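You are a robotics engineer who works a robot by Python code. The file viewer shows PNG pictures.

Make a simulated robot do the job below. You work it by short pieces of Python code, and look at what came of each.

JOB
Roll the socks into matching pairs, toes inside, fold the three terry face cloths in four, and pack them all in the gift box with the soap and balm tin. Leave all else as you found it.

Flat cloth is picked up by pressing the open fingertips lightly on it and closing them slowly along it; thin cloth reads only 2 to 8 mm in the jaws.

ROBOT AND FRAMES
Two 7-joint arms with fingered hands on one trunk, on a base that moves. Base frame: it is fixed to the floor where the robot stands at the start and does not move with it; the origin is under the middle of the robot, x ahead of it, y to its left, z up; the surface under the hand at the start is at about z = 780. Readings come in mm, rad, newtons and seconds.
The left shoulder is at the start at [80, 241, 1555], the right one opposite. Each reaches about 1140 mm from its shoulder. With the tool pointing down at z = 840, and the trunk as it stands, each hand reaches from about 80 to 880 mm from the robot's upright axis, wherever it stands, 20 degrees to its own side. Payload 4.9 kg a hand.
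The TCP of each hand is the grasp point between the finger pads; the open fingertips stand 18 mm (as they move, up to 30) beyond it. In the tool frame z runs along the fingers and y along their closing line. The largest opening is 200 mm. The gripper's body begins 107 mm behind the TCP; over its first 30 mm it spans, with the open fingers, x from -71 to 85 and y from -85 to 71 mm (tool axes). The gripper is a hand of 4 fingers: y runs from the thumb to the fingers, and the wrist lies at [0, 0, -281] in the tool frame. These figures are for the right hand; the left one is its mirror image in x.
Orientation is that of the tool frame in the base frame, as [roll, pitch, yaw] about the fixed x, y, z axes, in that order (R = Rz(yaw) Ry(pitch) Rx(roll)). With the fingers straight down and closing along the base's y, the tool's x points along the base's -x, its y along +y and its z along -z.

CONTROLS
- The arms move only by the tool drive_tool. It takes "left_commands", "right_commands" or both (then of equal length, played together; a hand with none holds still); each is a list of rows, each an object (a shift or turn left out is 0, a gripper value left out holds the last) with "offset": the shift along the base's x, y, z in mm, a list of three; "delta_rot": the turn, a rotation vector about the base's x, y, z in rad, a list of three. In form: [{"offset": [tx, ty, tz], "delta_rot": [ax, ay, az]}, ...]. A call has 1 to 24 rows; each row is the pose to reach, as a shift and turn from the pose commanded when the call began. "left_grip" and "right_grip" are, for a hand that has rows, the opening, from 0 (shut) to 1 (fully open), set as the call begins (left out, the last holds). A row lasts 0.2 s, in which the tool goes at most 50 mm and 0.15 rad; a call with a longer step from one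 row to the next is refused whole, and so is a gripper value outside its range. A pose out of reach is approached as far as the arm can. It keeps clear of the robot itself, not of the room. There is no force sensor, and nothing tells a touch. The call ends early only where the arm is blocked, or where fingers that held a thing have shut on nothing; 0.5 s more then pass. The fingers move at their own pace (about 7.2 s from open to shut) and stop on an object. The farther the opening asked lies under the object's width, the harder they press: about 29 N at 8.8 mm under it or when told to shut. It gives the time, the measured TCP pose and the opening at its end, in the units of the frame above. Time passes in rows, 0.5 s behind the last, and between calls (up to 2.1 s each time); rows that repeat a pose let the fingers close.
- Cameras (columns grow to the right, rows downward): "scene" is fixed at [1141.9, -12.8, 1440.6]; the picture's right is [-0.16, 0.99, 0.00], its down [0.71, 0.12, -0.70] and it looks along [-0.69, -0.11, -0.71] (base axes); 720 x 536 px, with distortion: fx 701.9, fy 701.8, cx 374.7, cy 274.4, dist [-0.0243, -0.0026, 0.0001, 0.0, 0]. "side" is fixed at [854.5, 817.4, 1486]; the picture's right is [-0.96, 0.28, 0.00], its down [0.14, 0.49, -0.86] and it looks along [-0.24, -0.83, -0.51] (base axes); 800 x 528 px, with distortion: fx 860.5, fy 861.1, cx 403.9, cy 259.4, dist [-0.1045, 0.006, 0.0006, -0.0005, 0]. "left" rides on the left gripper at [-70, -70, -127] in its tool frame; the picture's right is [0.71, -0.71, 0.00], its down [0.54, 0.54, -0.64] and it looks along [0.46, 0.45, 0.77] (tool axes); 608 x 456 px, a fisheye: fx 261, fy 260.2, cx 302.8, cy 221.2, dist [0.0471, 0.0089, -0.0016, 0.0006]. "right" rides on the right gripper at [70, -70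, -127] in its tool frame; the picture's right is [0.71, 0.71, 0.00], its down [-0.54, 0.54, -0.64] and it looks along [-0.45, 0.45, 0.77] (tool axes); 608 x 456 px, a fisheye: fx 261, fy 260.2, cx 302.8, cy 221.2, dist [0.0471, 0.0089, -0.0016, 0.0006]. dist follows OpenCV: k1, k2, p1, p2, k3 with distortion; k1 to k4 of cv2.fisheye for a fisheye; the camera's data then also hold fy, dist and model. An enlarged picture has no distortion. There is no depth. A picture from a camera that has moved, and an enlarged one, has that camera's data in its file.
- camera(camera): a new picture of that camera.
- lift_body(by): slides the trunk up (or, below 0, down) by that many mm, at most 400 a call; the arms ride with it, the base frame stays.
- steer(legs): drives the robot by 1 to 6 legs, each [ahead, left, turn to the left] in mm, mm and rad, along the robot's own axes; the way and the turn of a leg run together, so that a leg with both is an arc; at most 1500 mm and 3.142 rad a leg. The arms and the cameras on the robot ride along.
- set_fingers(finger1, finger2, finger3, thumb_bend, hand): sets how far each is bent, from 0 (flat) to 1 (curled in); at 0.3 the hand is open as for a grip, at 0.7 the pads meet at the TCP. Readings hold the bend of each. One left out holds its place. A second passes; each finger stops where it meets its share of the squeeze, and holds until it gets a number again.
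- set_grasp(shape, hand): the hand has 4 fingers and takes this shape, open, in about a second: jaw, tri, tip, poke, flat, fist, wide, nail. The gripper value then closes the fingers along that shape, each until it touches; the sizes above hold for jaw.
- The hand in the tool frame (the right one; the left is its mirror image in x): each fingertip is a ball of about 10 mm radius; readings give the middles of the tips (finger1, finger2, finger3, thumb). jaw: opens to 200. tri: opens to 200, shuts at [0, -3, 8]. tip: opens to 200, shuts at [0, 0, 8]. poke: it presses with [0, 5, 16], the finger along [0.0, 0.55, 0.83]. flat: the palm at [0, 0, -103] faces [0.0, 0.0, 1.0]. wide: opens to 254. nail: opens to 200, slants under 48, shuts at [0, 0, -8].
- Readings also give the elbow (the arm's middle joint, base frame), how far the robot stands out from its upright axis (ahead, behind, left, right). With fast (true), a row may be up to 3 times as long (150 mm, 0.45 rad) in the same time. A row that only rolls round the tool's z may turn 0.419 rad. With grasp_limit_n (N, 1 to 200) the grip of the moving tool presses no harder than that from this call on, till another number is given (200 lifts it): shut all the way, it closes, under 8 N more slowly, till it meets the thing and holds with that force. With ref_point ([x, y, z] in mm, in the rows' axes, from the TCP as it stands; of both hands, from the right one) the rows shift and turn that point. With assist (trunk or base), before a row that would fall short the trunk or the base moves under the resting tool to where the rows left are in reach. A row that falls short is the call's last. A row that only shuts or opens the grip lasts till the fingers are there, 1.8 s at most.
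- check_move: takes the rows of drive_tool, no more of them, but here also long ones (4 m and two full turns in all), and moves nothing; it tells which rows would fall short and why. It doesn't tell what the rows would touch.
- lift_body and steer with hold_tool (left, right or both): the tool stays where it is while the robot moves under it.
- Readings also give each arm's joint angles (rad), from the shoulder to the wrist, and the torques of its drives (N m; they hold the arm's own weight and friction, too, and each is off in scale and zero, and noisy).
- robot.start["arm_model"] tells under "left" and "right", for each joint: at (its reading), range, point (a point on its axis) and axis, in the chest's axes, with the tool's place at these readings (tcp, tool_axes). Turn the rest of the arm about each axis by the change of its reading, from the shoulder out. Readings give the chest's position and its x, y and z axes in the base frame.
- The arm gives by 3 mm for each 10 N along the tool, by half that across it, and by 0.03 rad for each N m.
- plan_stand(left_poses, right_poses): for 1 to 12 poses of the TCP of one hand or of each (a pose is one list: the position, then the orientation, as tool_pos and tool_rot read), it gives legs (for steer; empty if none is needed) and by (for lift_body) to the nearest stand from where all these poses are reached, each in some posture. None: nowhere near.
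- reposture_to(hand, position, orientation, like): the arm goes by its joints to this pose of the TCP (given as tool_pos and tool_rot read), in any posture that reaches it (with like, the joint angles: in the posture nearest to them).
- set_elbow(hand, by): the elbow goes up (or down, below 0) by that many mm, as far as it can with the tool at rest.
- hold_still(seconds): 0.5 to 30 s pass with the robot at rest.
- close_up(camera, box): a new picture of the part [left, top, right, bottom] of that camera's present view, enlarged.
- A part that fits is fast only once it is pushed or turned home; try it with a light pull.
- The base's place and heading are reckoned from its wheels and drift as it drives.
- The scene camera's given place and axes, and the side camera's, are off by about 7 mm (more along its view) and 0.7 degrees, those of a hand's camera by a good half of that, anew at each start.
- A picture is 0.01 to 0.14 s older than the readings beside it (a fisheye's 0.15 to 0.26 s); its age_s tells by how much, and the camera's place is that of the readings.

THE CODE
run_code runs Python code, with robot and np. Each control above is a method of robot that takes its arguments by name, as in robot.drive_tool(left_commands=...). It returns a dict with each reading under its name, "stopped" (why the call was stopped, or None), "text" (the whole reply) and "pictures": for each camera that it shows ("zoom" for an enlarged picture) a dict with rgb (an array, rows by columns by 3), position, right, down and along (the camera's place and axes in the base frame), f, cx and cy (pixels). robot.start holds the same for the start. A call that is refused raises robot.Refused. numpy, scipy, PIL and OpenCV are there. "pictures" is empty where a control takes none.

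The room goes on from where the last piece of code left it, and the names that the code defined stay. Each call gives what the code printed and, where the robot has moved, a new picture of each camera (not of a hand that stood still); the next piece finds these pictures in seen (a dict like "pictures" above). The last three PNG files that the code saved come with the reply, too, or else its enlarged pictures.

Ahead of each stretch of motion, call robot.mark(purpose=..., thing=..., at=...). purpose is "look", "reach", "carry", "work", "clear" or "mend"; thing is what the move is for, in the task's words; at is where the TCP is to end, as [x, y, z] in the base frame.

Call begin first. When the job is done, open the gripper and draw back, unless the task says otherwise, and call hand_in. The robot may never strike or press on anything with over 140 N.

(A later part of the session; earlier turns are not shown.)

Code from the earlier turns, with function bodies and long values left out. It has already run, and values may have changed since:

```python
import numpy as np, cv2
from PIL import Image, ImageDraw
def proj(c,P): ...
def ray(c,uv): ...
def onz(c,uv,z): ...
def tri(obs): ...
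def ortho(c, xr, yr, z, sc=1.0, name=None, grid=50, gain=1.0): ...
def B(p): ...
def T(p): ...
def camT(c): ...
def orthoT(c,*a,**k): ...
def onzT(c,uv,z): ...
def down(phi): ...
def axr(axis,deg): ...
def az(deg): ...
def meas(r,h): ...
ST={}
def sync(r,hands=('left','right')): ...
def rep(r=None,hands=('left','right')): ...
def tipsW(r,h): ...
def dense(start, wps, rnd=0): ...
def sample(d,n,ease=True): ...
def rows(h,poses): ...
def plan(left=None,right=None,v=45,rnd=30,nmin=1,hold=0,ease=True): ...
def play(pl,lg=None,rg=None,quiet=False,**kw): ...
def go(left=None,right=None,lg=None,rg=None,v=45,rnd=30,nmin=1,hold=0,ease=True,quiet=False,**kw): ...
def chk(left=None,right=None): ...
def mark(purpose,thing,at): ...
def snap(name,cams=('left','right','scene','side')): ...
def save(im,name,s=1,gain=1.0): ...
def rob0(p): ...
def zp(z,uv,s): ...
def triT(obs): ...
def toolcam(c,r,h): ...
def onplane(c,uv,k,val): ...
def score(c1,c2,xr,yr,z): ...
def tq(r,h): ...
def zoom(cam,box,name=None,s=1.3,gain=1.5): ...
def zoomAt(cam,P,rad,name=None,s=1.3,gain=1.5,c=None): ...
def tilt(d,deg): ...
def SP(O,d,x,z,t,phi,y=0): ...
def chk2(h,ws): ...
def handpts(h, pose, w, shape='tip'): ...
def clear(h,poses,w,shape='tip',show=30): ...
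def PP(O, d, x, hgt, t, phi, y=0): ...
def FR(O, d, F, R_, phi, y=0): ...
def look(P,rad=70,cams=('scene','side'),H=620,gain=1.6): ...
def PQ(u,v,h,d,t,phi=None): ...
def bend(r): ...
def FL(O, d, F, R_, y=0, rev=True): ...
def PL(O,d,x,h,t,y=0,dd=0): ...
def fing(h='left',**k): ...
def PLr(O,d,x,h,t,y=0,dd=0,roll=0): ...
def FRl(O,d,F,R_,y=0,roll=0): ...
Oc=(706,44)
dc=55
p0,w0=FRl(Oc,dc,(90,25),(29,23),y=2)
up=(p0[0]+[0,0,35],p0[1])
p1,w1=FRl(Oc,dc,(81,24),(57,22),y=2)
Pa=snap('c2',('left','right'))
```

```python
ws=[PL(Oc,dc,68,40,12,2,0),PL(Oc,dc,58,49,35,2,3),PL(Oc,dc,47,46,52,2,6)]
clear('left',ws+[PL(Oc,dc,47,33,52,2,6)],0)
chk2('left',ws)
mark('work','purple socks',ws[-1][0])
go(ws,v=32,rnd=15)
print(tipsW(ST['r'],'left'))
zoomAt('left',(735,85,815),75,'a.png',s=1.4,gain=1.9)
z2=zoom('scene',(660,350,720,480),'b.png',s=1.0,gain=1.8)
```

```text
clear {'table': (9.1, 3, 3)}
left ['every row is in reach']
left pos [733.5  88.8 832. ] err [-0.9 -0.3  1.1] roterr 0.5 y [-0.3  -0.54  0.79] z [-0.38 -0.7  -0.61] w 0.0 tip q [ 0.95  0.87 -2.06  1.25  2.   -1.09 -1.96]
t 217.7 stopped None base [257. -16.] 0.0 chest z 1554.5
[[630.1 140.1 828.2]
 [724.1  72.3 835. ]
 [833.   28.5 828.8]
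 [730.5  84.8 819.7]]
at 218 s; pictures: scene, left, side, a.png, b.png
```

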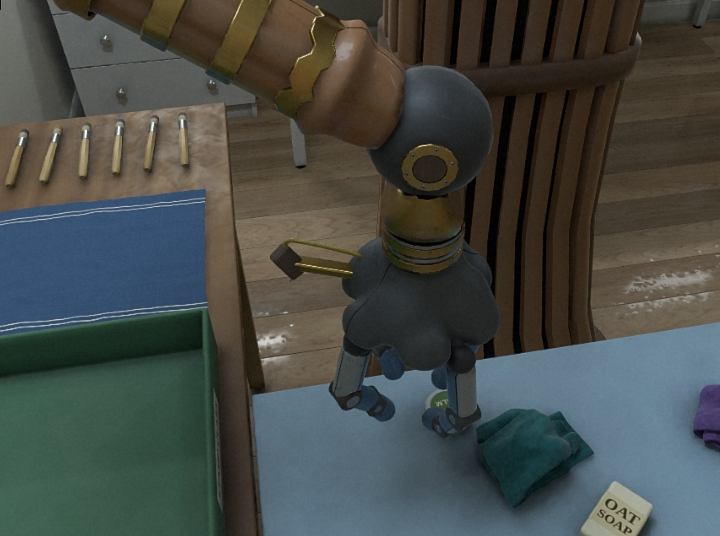

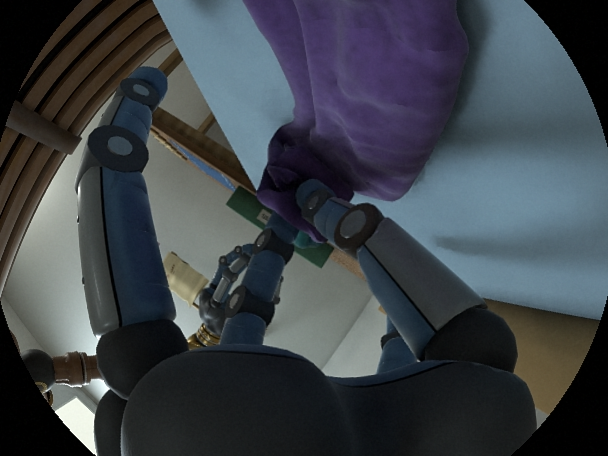

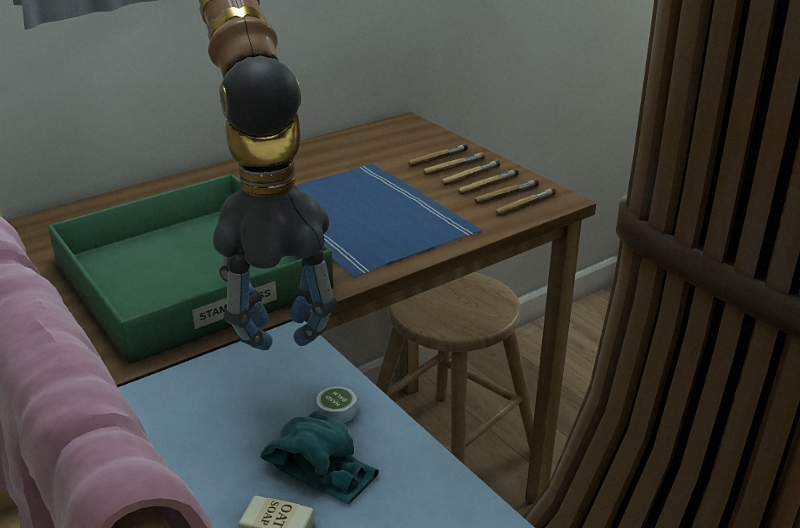

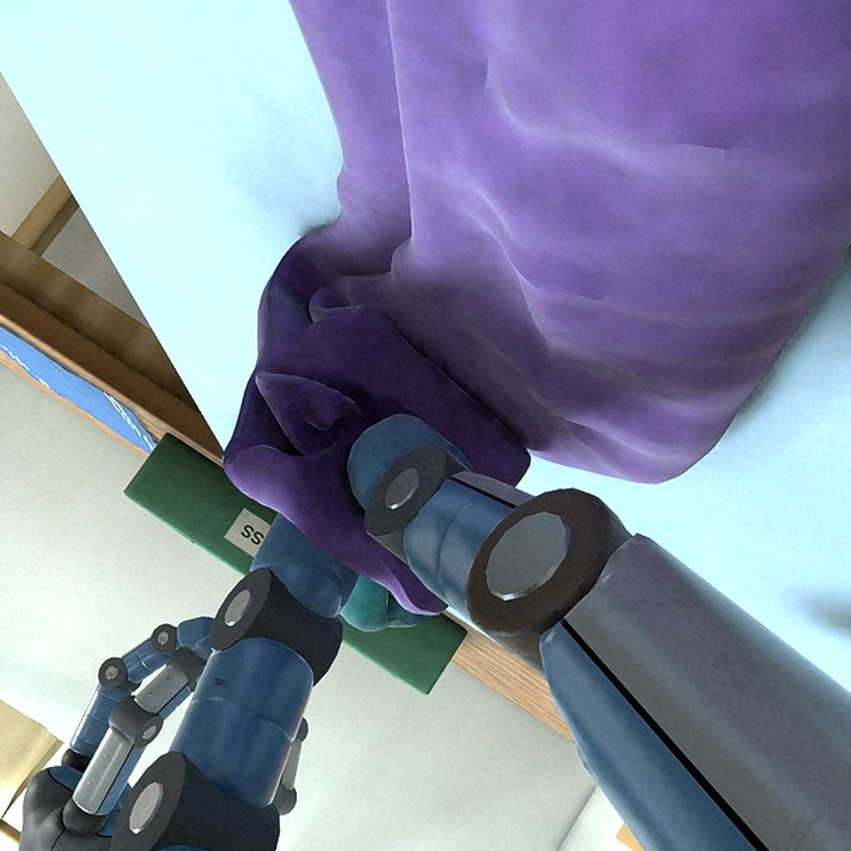

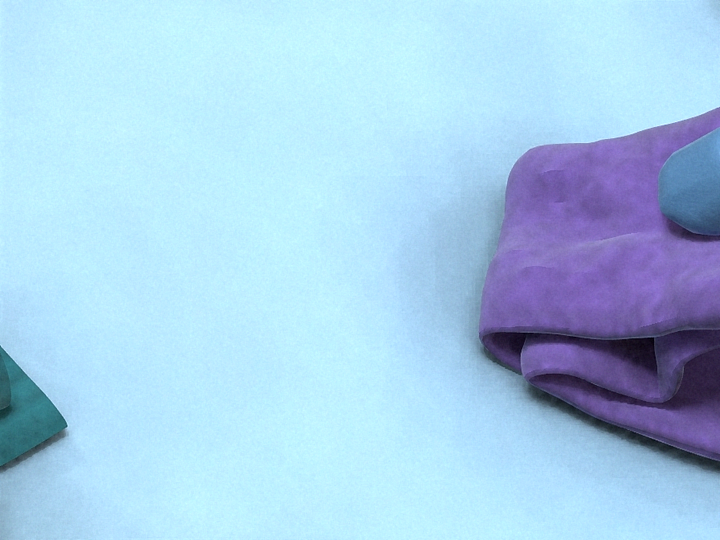

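```python
a=PL(Oc,dc,42,33,52,2,8)
mark('work','purple socks',a[0])
go([a],v=12,quiet=True)
zoomAt('left',(735,85,805),75,'c.png',s=1.2,gain=2.2)
b=PL(Oc,dc,66,46,50,2,8); c=PL(Oc,dc,78,72,30,2,10); d_=PL(Oc,dc,52,92,0,2,14)
clear('left',[a,b,c,d_],[0,22,24,40])
mark('clear','purple socks',d_[0])
pl=plan([b],nmin=4,ease=False); pl['left']=[ST['left']]*2+pl['left']
play(pl,lg=24/200,quiet=True)
go([c,d_],lg=48/200,v=40,rnd=15)
Pa=snap('c3',('left','scene'))
zoomAt('left',(725,90,800),95,'a.png',s=1.4,gain=1.9)
z2=zoom('scene',(660,350,720,480),'b.png',s=1.0,gain=1.8)
```

```text
clear {'table': (9.1, 0, 3)}
left pos [734.   87.  880.7] err [-0.2 -0.8  0.7] roterr 0.3 y [-0.36 -0.93  0.  ] z [ 0. -0. -1.] w 47.7 tip q [ 0.61  1.25 -2.29  1.89  0.95 -1.05 -0.37]
t 223.2 stopped None base [256. -16.] 0.0 chest z 1555.5
at 223 s; pictures: scene, left, side, c.png, a.png, b.png
```

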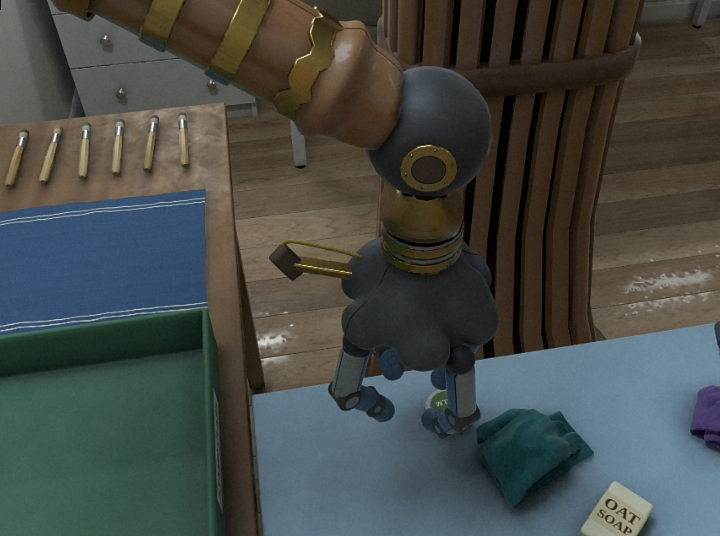

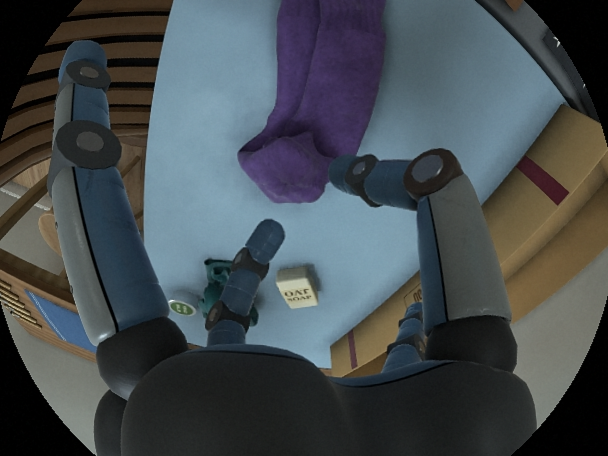

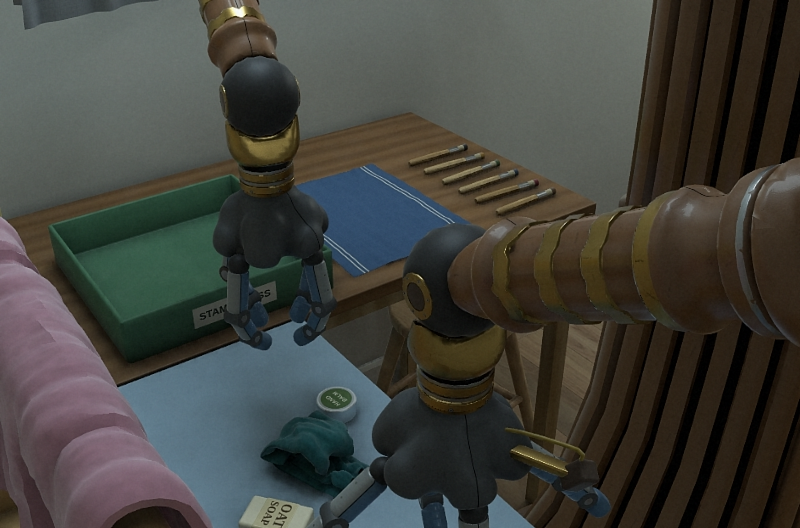

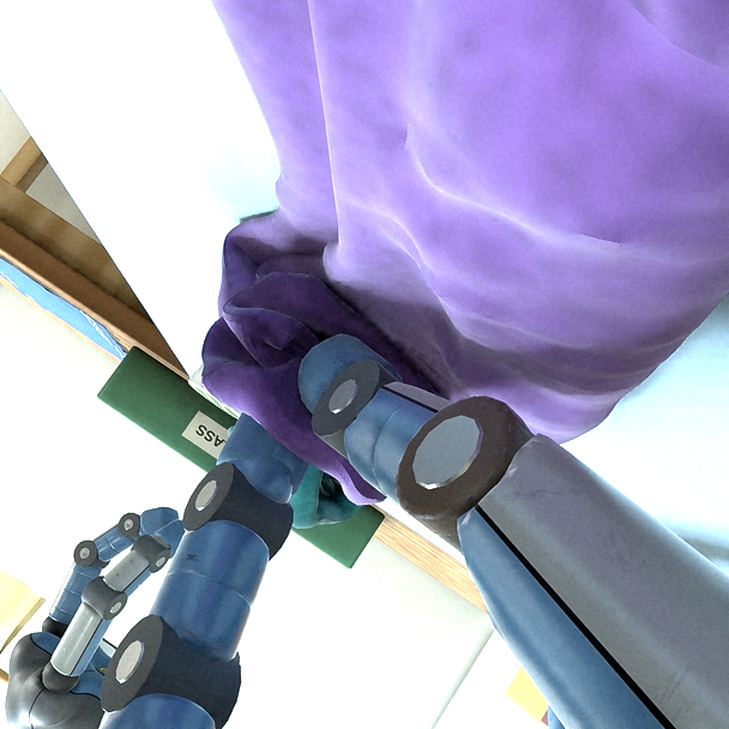

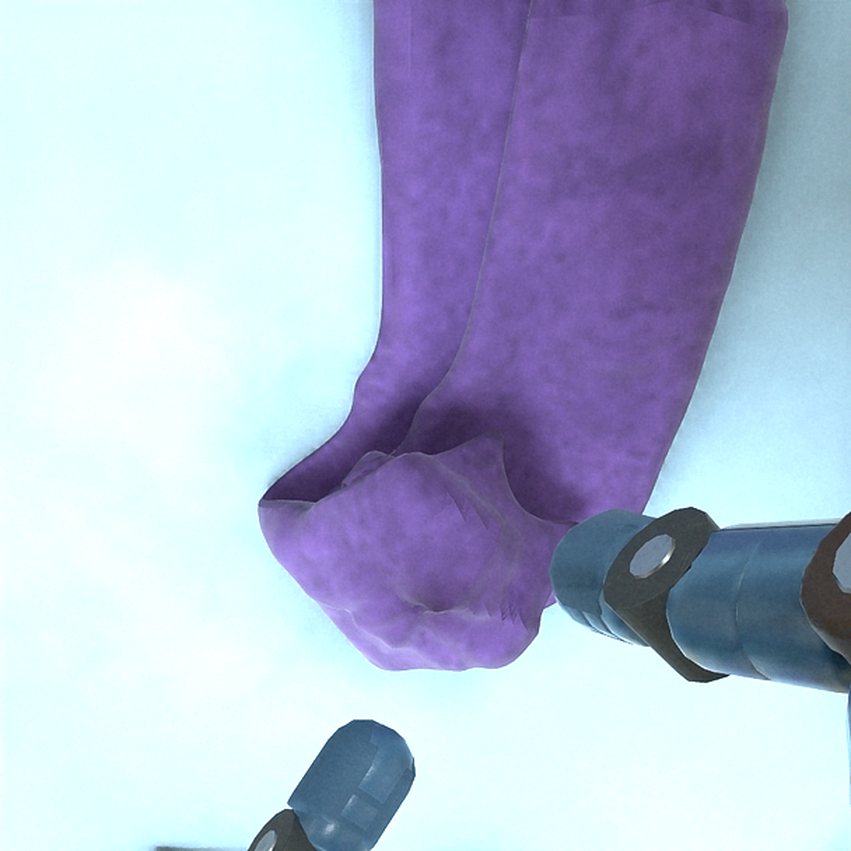

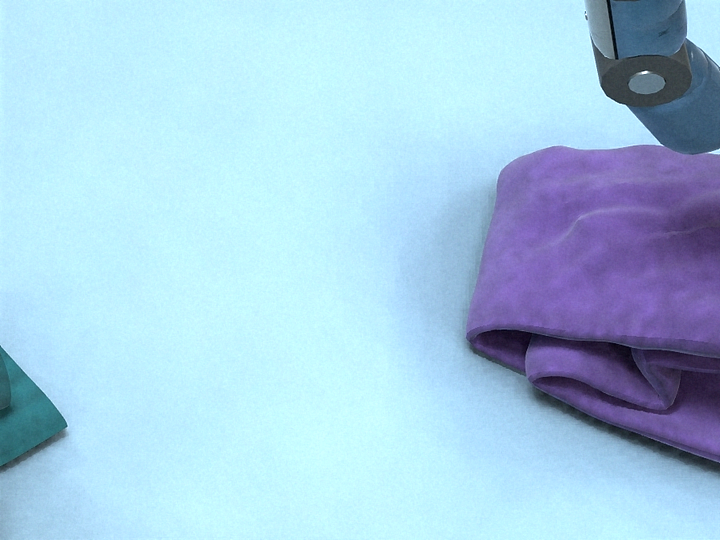

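```python
zoomAt('left',(725,72,805),55,'a.png',s=1.5,gain=2.1)
orthoT(Pa['left'],(630,830),(-20,270),800,3.5,'b.png',grid=20,gain=1.8)
z2=zoom('scene',(684,380,720,460),'c.png',s=1.6,gain=2.0)
print(T(Pa['left']['position']).round(0))
for uv in [(689,432),(692,397),(704,435),(715,438),(719,443)]:
    print(uv,onzT(Pa['scene'],uv,781),onzT(Pa['scene'],uv,800))
```

```text
[ 695.  178. 1006.]
(689, 432) [731.6  14.3 781. ] [741.4   2.6 800. ]
(692, 397) [690.   39.4 781. ] [701.  27. 800.]
(704, 435) [738.   28.5 781. ] [747.7  16.4 800. ]
(715, 438) [743.6  38.5 781. ] [753.1  26.1 800. ]
(719, 443) [750.1  39.7 781. ] [759.4  27.2 800. ]
at 223 s; pictures: a.png, b.png, c.png
```

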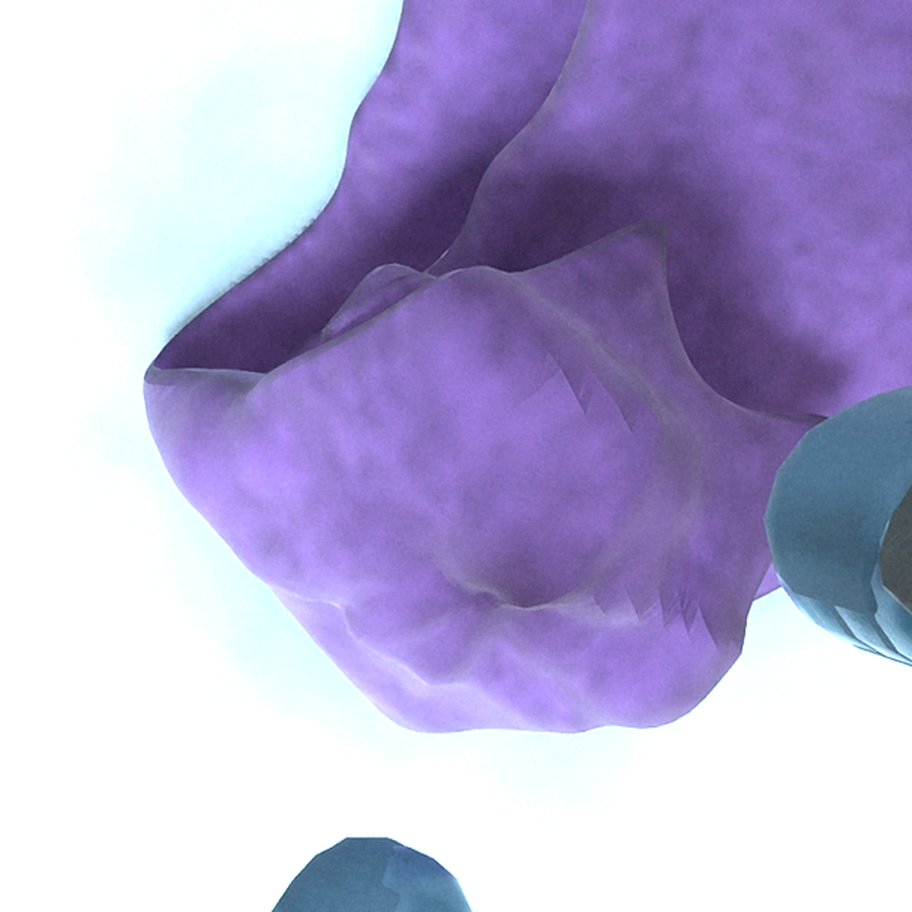

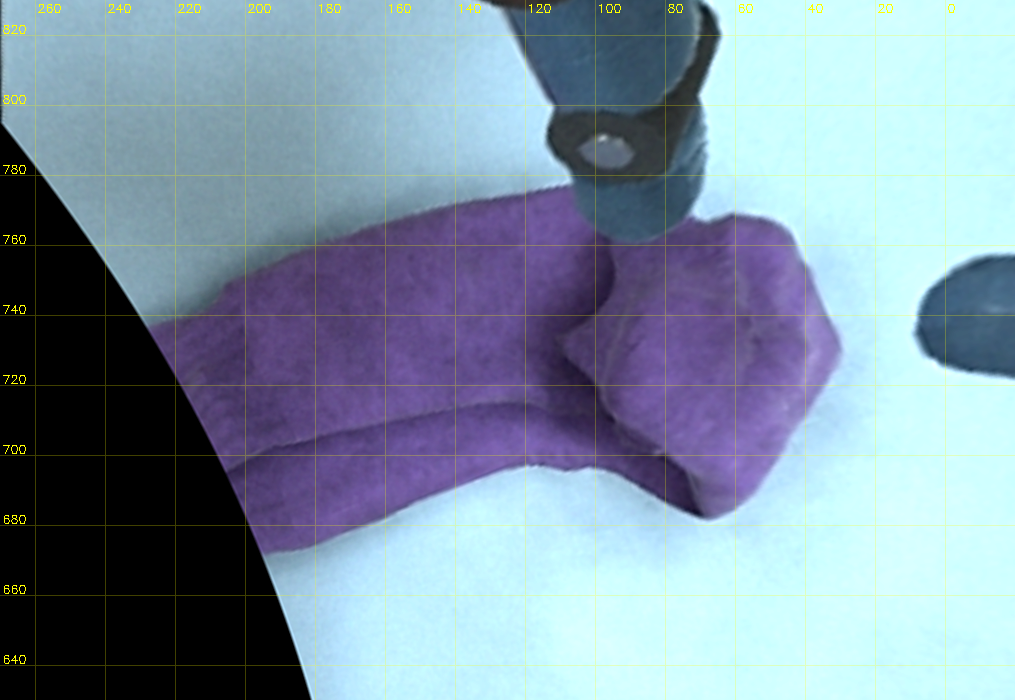

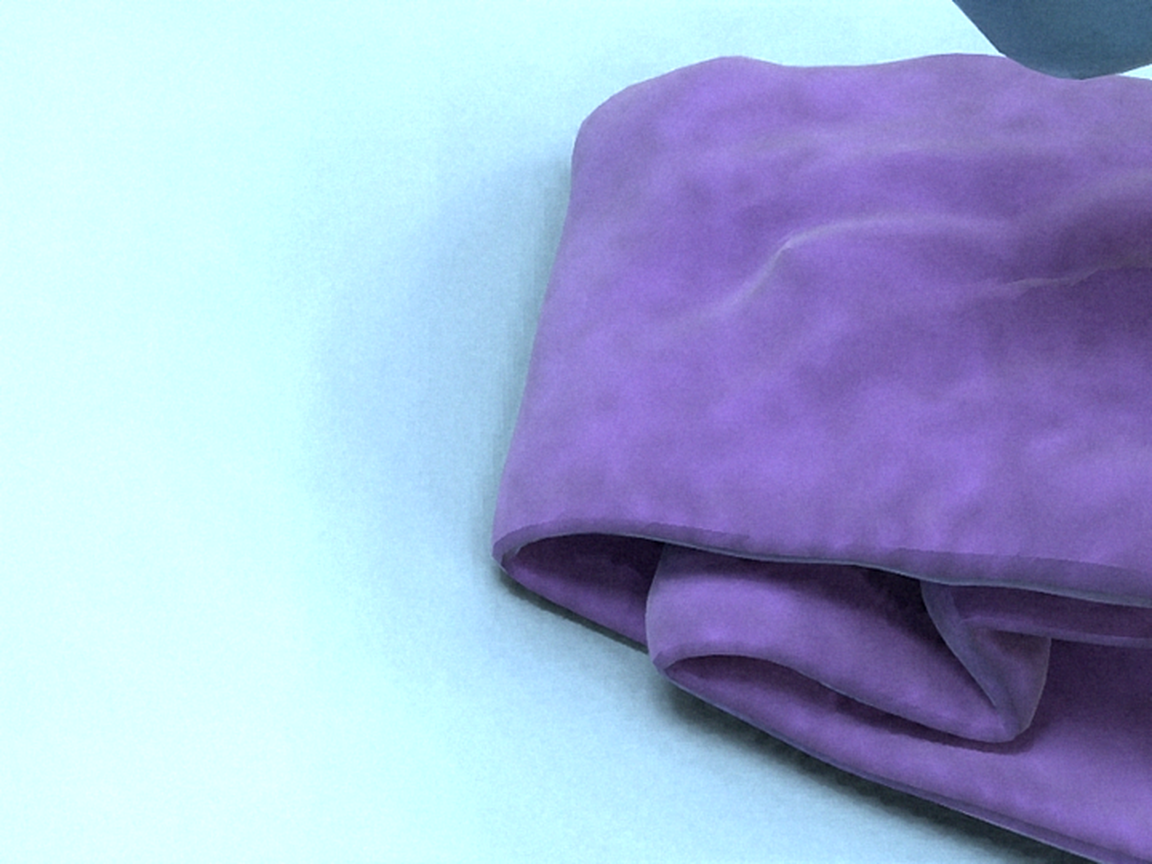

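```python
O3=(730,70); d3=68
p0,w0=FRl(O3,d3,(45,22),(-47,11.8))
p1,w1=FRl(O3,d3,(38,22),(14,16))
print(p0[0].round(1),w0,p1[0].round(1),w1)
up=(p0[0]+[0,0,50],p0[1])
clear('left',[up,p0,p1],[w0,w0,4])
mark('reach','purple socks',p0[0])
go([up,p0],lg=w0/200,v=18,rnd=15)
print(tipsW(ST['r'],'left'))
zoomAt('left',(730,70,800),75,'a.png',s=1.4,gain=1.8)
z2=zoom('scene',(660,350,720,480),'b.png',s=1.0,gain=1.8)
```

```text
[729.3  68.3 804.9] 72.56370779090476 [739.   92.3 806.8] 4.738633753705962
clear {'table': (1.3, 1, 1)}
left pos [729.1  67.2 805.3] err [-0.2 -1.1  0.4] roterr 0.3 y [-0.37 -0.92 -0.11] z [ 0.04  0.1  -0.99] w 72.9 tip q [ 0.46  1.12 -2.32  1.7   0.87 -1.08 -0.3 ]
t 224.8 stopped None base [257. -16.] 0.0 chest z 1555.3
[[593.8 120.3 818.8]
 [712.1  25.3 792.3]
 [864.3  12.1 818. ]
 [746.1 109.6 802.1]]
at 225 s; pictures: scene, left, side, a.png, b.png
```

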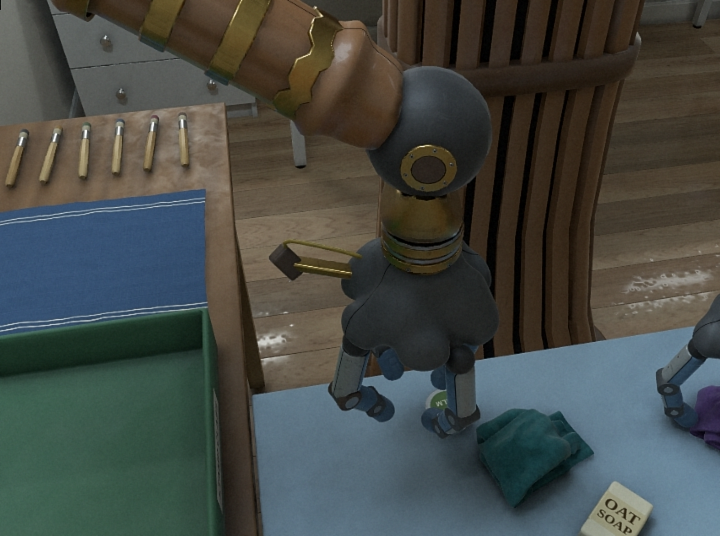

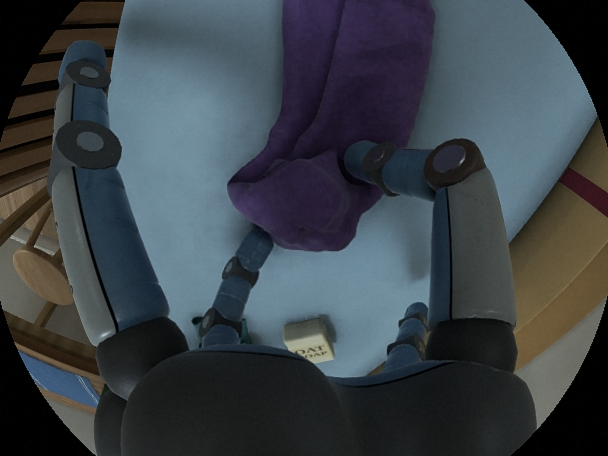

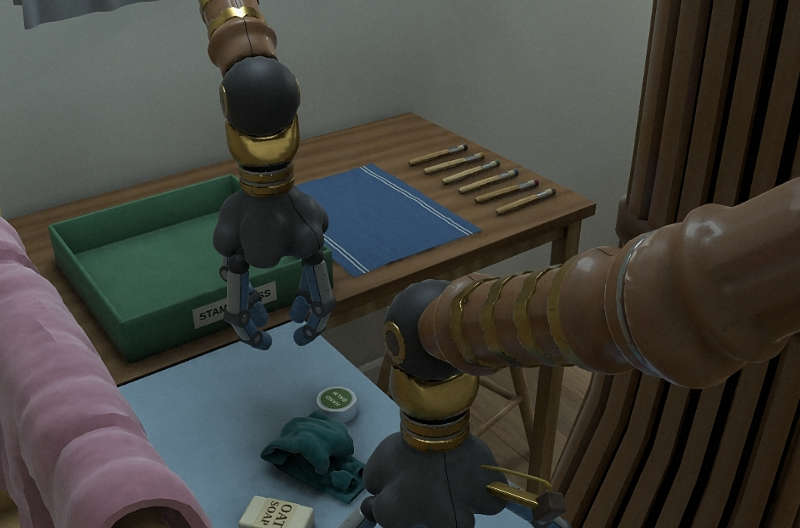

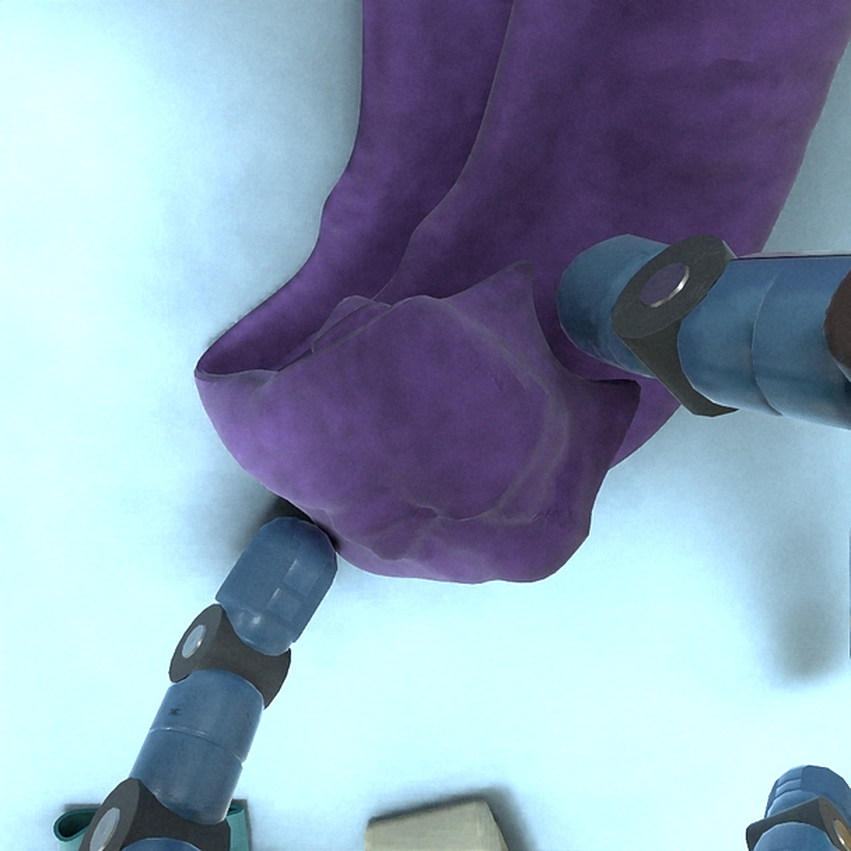

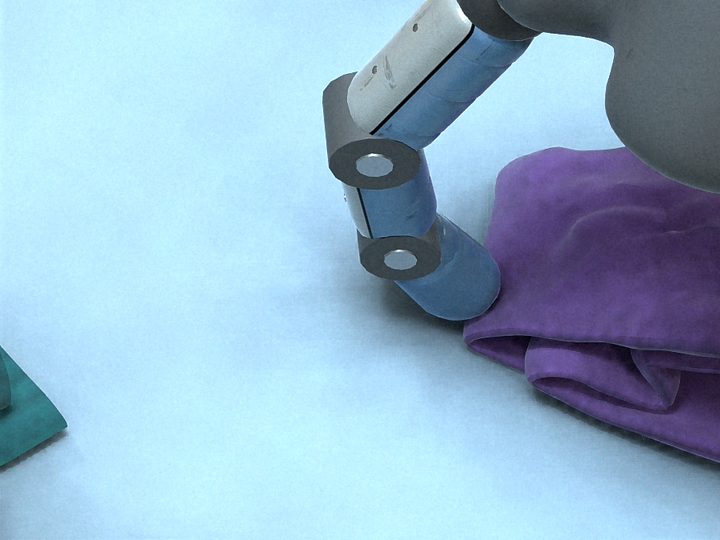

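```python
Pb=snap('c4',('left',))
def crop(pic,box,s,gain=2.2,step=10):
    im=np.clip(pic['rgb'][box[1]:box[3],box[0]:box[2]].astype(float)*gain,0,255).astype(np.uint8)
    im=cv2.resize(im,None,fx=s,fy=s,interpolation=cv2.INTER_CUBIC)
    for x in range(-(-box[0]//step)*step,box[2],step):
        X=int((x-box[0]+.5)*s); cv2.line(im,(X,0),(X,8),(255,255,0),1); cv2.putText(im,str(x),(X-12,20),0,0.38,(255,0,0),1)
    for y in range(-(-box[1]//step)*step,box[3],step):
        Y=int((y-box[1]+.5)*s); cv2.line(im,(0,Y),(8,Y),(255,255,0),1); cv2.putText(im,str(y),(10,Y+4),0,0.38,(255,0,0),1)
    return im
Image.fromarray(crop(Pa['left'],(230,110,350,215),8)).save('a.png')
Image.fromarray(crop(Pb['left'],(220,130,380,260),6)).save('b.png')
print(T(Pa['left']['position']),T(Pb['left']['position']))
```

```text
[ 694.70432782  178.22322213 1006.3       ] [686.2434525  146.10915062 938.3       ]
at 225 s; pictures: a.png, b.png
```

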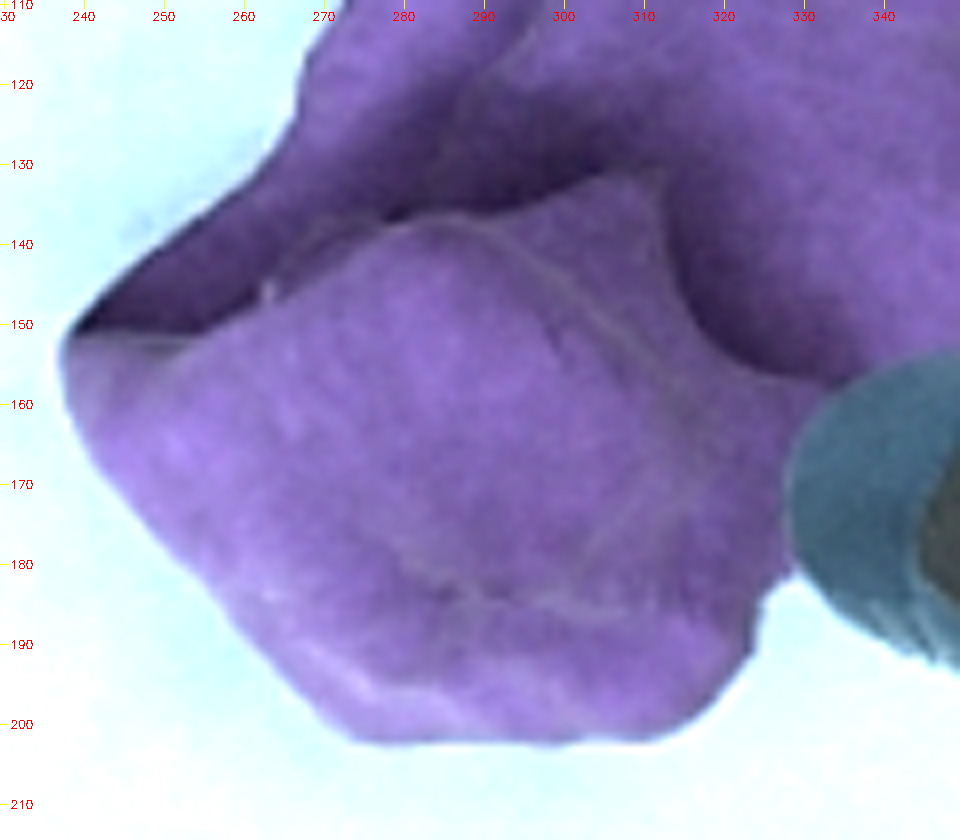

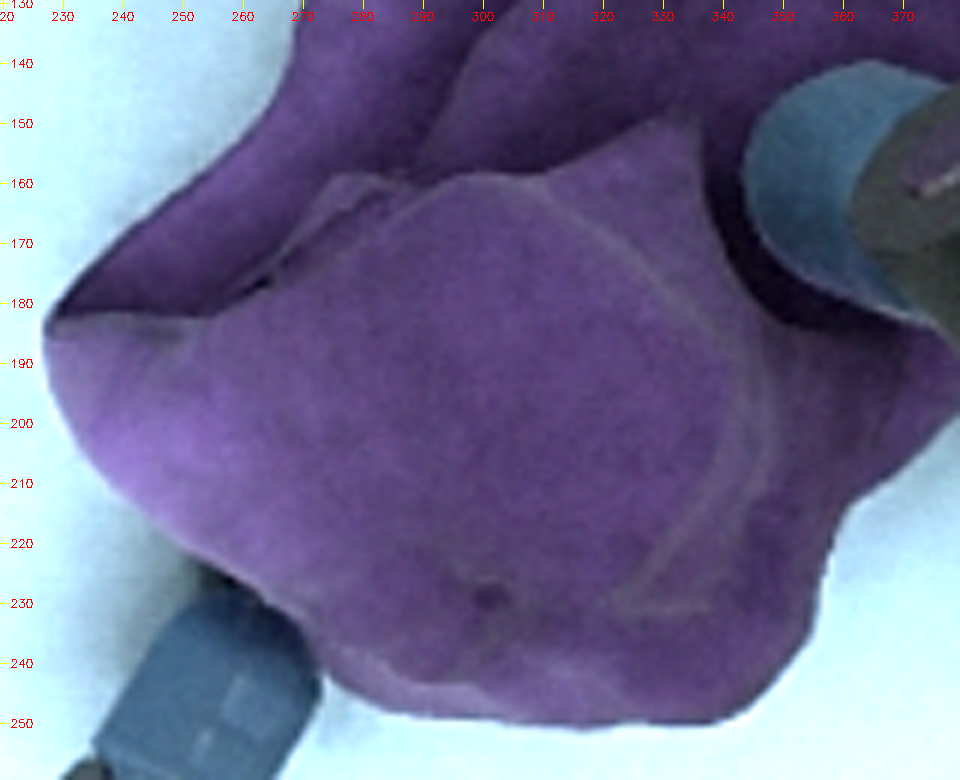

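```python
for n,a,b in [('tip1',(311,130.5),(335,148)),('concave',(321,154.5),(347,181)),('ridgeL',(284,136),(298,158.5)),('corner',(237.5,152),(227.5,183)),('dent',(287,184),(301,229)),('inner',(263,146),(265,175))]:
    p,res=triT([(Pa['left'],a),(Pb['left'],b)]); q=p[:2]-O3
    print(n,p,res,'x,y',round(q@az(d3)[:2],1),round(q@az(d3+90)[:2],1))
```

```text
tip1 [732.6 111.  799.2] [0.2 0.2] x,y 39.0 12.9
concave [750.9  92.9 794.9] [0.5 0.5] x,y 29.1 -10.8
ridgeL [713.1 101.4 810.1] [0.1 0.1] x,y 22.8 27.4
corner [681.3  63.3 790.4] [0.2 0.2] x,y -24.5 42.6
dent [731.3  62.2 814.2] [0.5 0.5] x,y -6.7 -4.1
inner [700.7  84.  804.8] [0.3 0.3] x,y 2.0 32.4
at 225 s; pictures: none, as the robot has not moved
```

```python
pm,wm=FRl(O3,d3,(40,22),(-14,12.5))
p1,w1=FRl(O3,d3,(35,23),(11,17))
mark('work','purple socks',p1[0])
go([pm,p1],lg=0,nmin=12,hold=2,rnd=0,ease=False,grasp_limit_n=8)
print(tipsW(ST['r'],'left'))
zoomAt('left',(738,90,805),70,'a.png',s=1.4,gain=2.0)
```

```text
left pos [737.4  88.5 808. ] err [-0.5 -1.   0.2] roterr 0.3 y [-0.36 -0.9  -0.24] z [ 0.09  0.22 -0.97] w 0.0 tip q [ 0.42  1.13 -2.34  1.69  0.84 -1.2  -0.24]
t 228.3 stopped None base [257. -16.] 0.0 chest z 1555.3
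[[611.3 138.3 813.4]
 [734.8  79.9 794.5]
 [864.1  35.6 814.1]
 [743.6 103.6 801.7]]
at 228 s; pictures: scene, left, side, a.png
```

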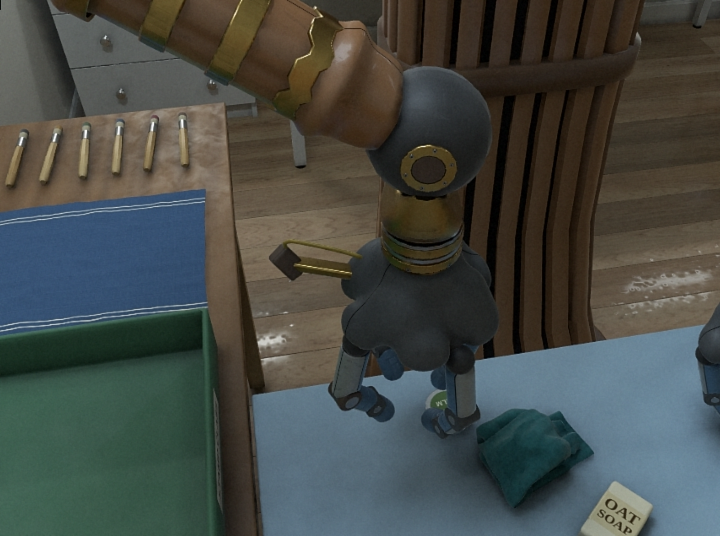

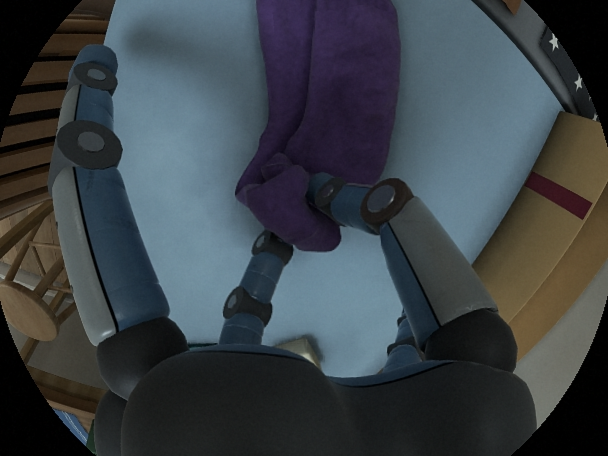

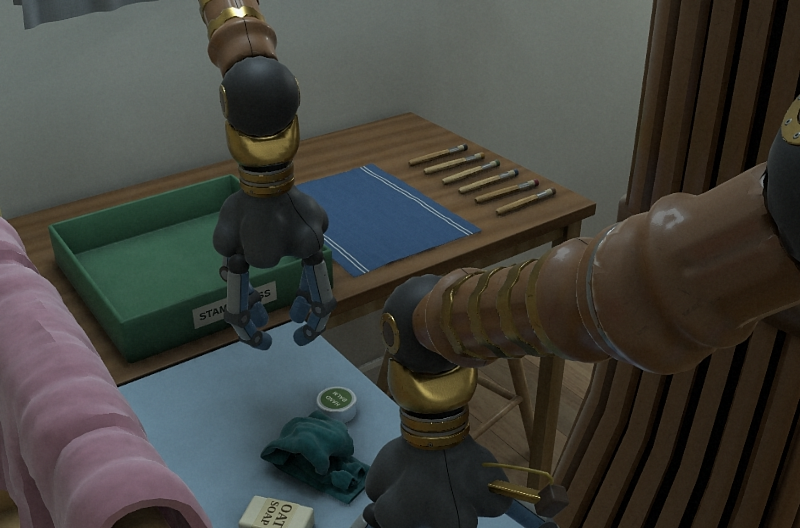

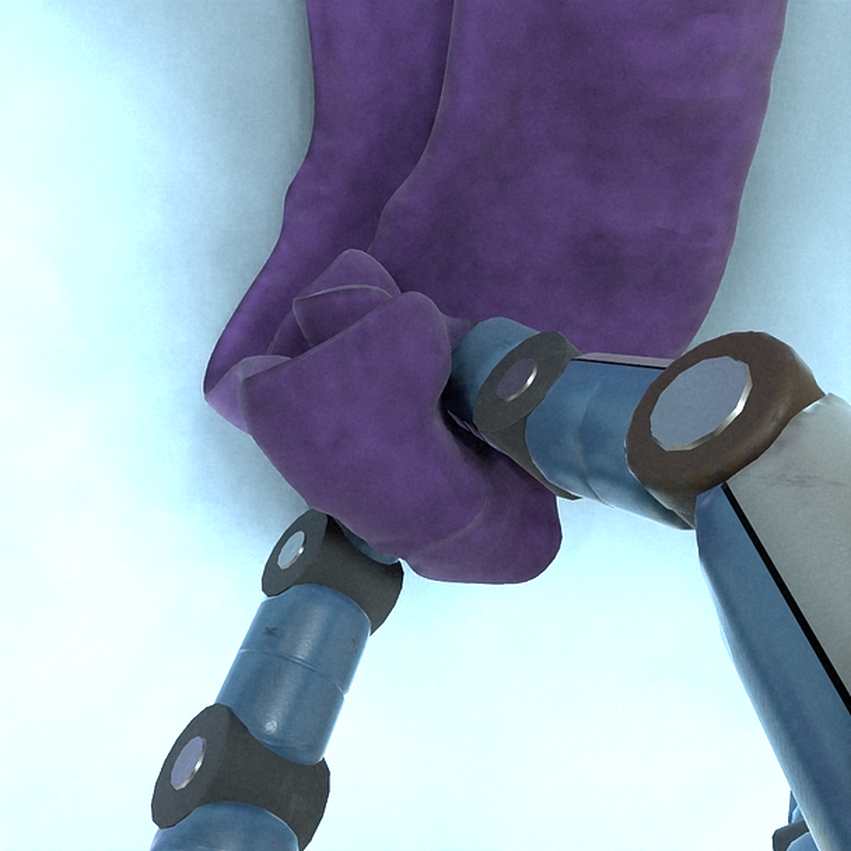

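```python
def QL(u,v,h,d,t): return PL((u,v),d,0,h,t)
ws=[QL(738,94,38,72,6),QL(738,103,50,80,30),QL(737,112,42,88,50),QL(737,113,37,88,52)]
clear('left',ws,4); chk2('left',ws)
mark('work','purple socks',ws[-1][0])
go(ws,v=32,rnd=15)
print(tipsW(ST['r'],'left'))
zoomAt('left',(737,110,810),75,'a.png',s=1.4,gain=2.0)
```

```text
clear {'table': (11.8, 3, 3)}
left ['every row is in reach']
left pos [737.1 119.3 822.3] err [-0.1 -0.   0.4] roterr 0.3 y [-0.02 -0.61  0.79] z [-0.02 -0.79 -0.61] w 0.0 tip q [ 1.29  0.85 -2.22  1.45  1.95 -0.77 -1.74]
t 232.1 stopped None base [256. -16.] 0.0 chest z 1555.5
[[621.4 117.  817.4]
 [735.6 100.4 825.9]
 [851.8 111.  819. ]
 [737.4 119.  809.8]]
at 232 s; pictures: scene, left, side, a.png
```

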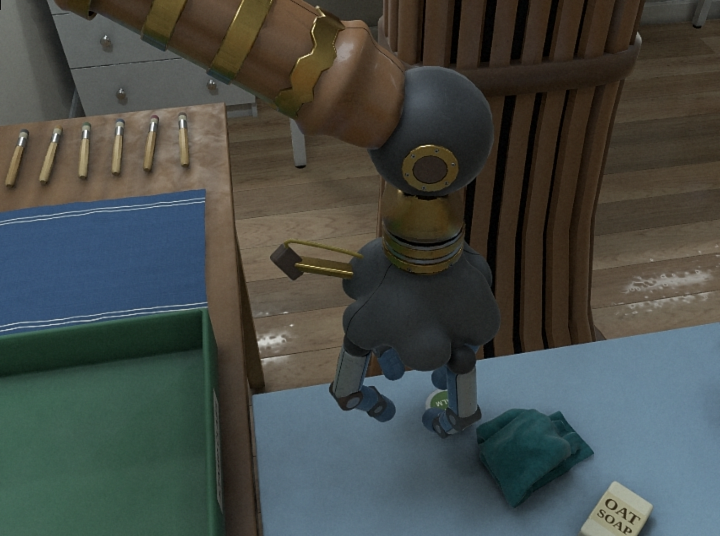

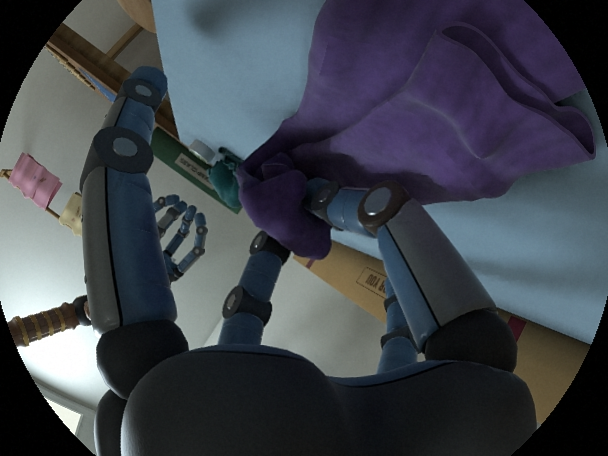

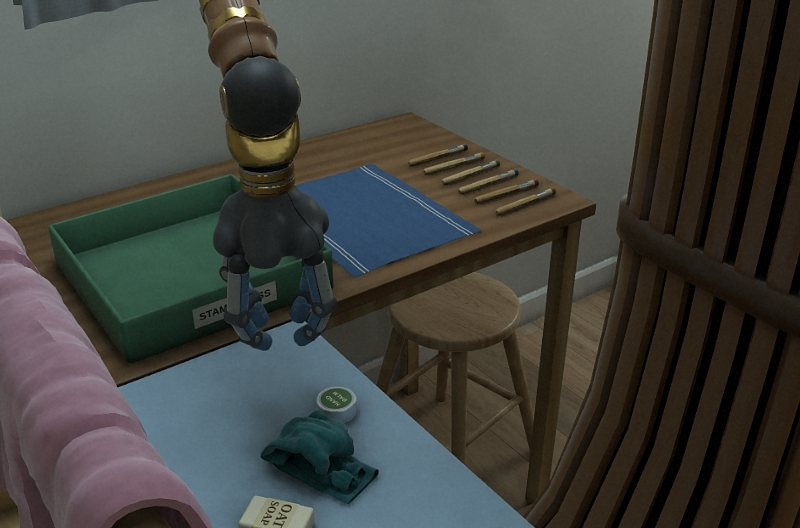

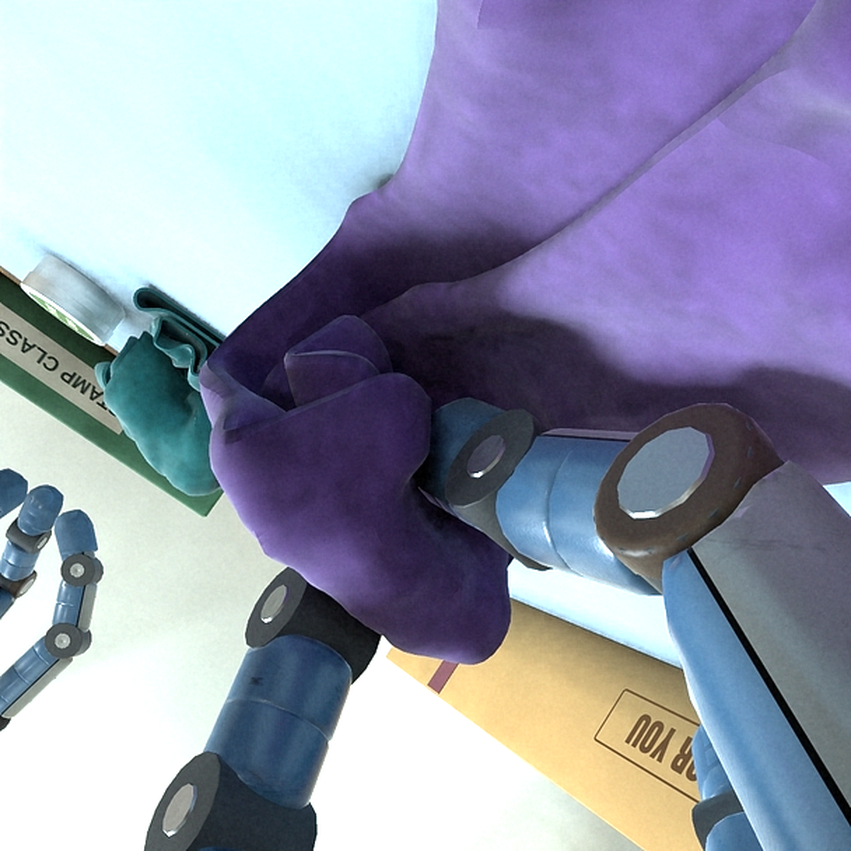

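```python
c_=seen['left']
print([onzT(c_,uv,792) for uv in [(445,27),(594,155),(585,92)]],T(c_['position']))
b=QL(737,137,49,88,50); c=QL(736,150,76,90,30); d_=QL(734,130,98,94,0)
mark('clear','purple socks',d_[0])
pl=plan([b],nmin=4,ease=False); pl['left']=[ST['left']]*2+pl['left']
play(pl,lg=24/200,quiet=True)
go([c,d_],lg=55/200,v=40,rnd=15)
Pa=snap('c5',('left',))
zoomAt('left',(730,140,800),100,'a.png',s=1.4,gain=1.9)
orthoT(Pa['left'],(630,830),(0,290),800,3.5,'b.png',grid=20,gain=1.8);
```

```text
[array([689.1, 235. , 792. ]), array([727.3, 256.9, 792. ]), array([710., 257., 792.])] [672.95139145 264.78337323 844.5       ]
left pos [734.1 129.6 886.9] err [ 0.1 -0.4  0.9] roterr 0.4 y [ 0.07 -1.    0.01] z [ 0.   -0.01 -1.  ] w 54.2 tip q [ 0.85  1.11 -2.2   1.93  0.87 -1.22 -0.14]
t 236.5 stopped None base [256. -16.] 0.0 chest z 1554.8
at 236 s; pictures: scene, left, side, a.png, b.png
```

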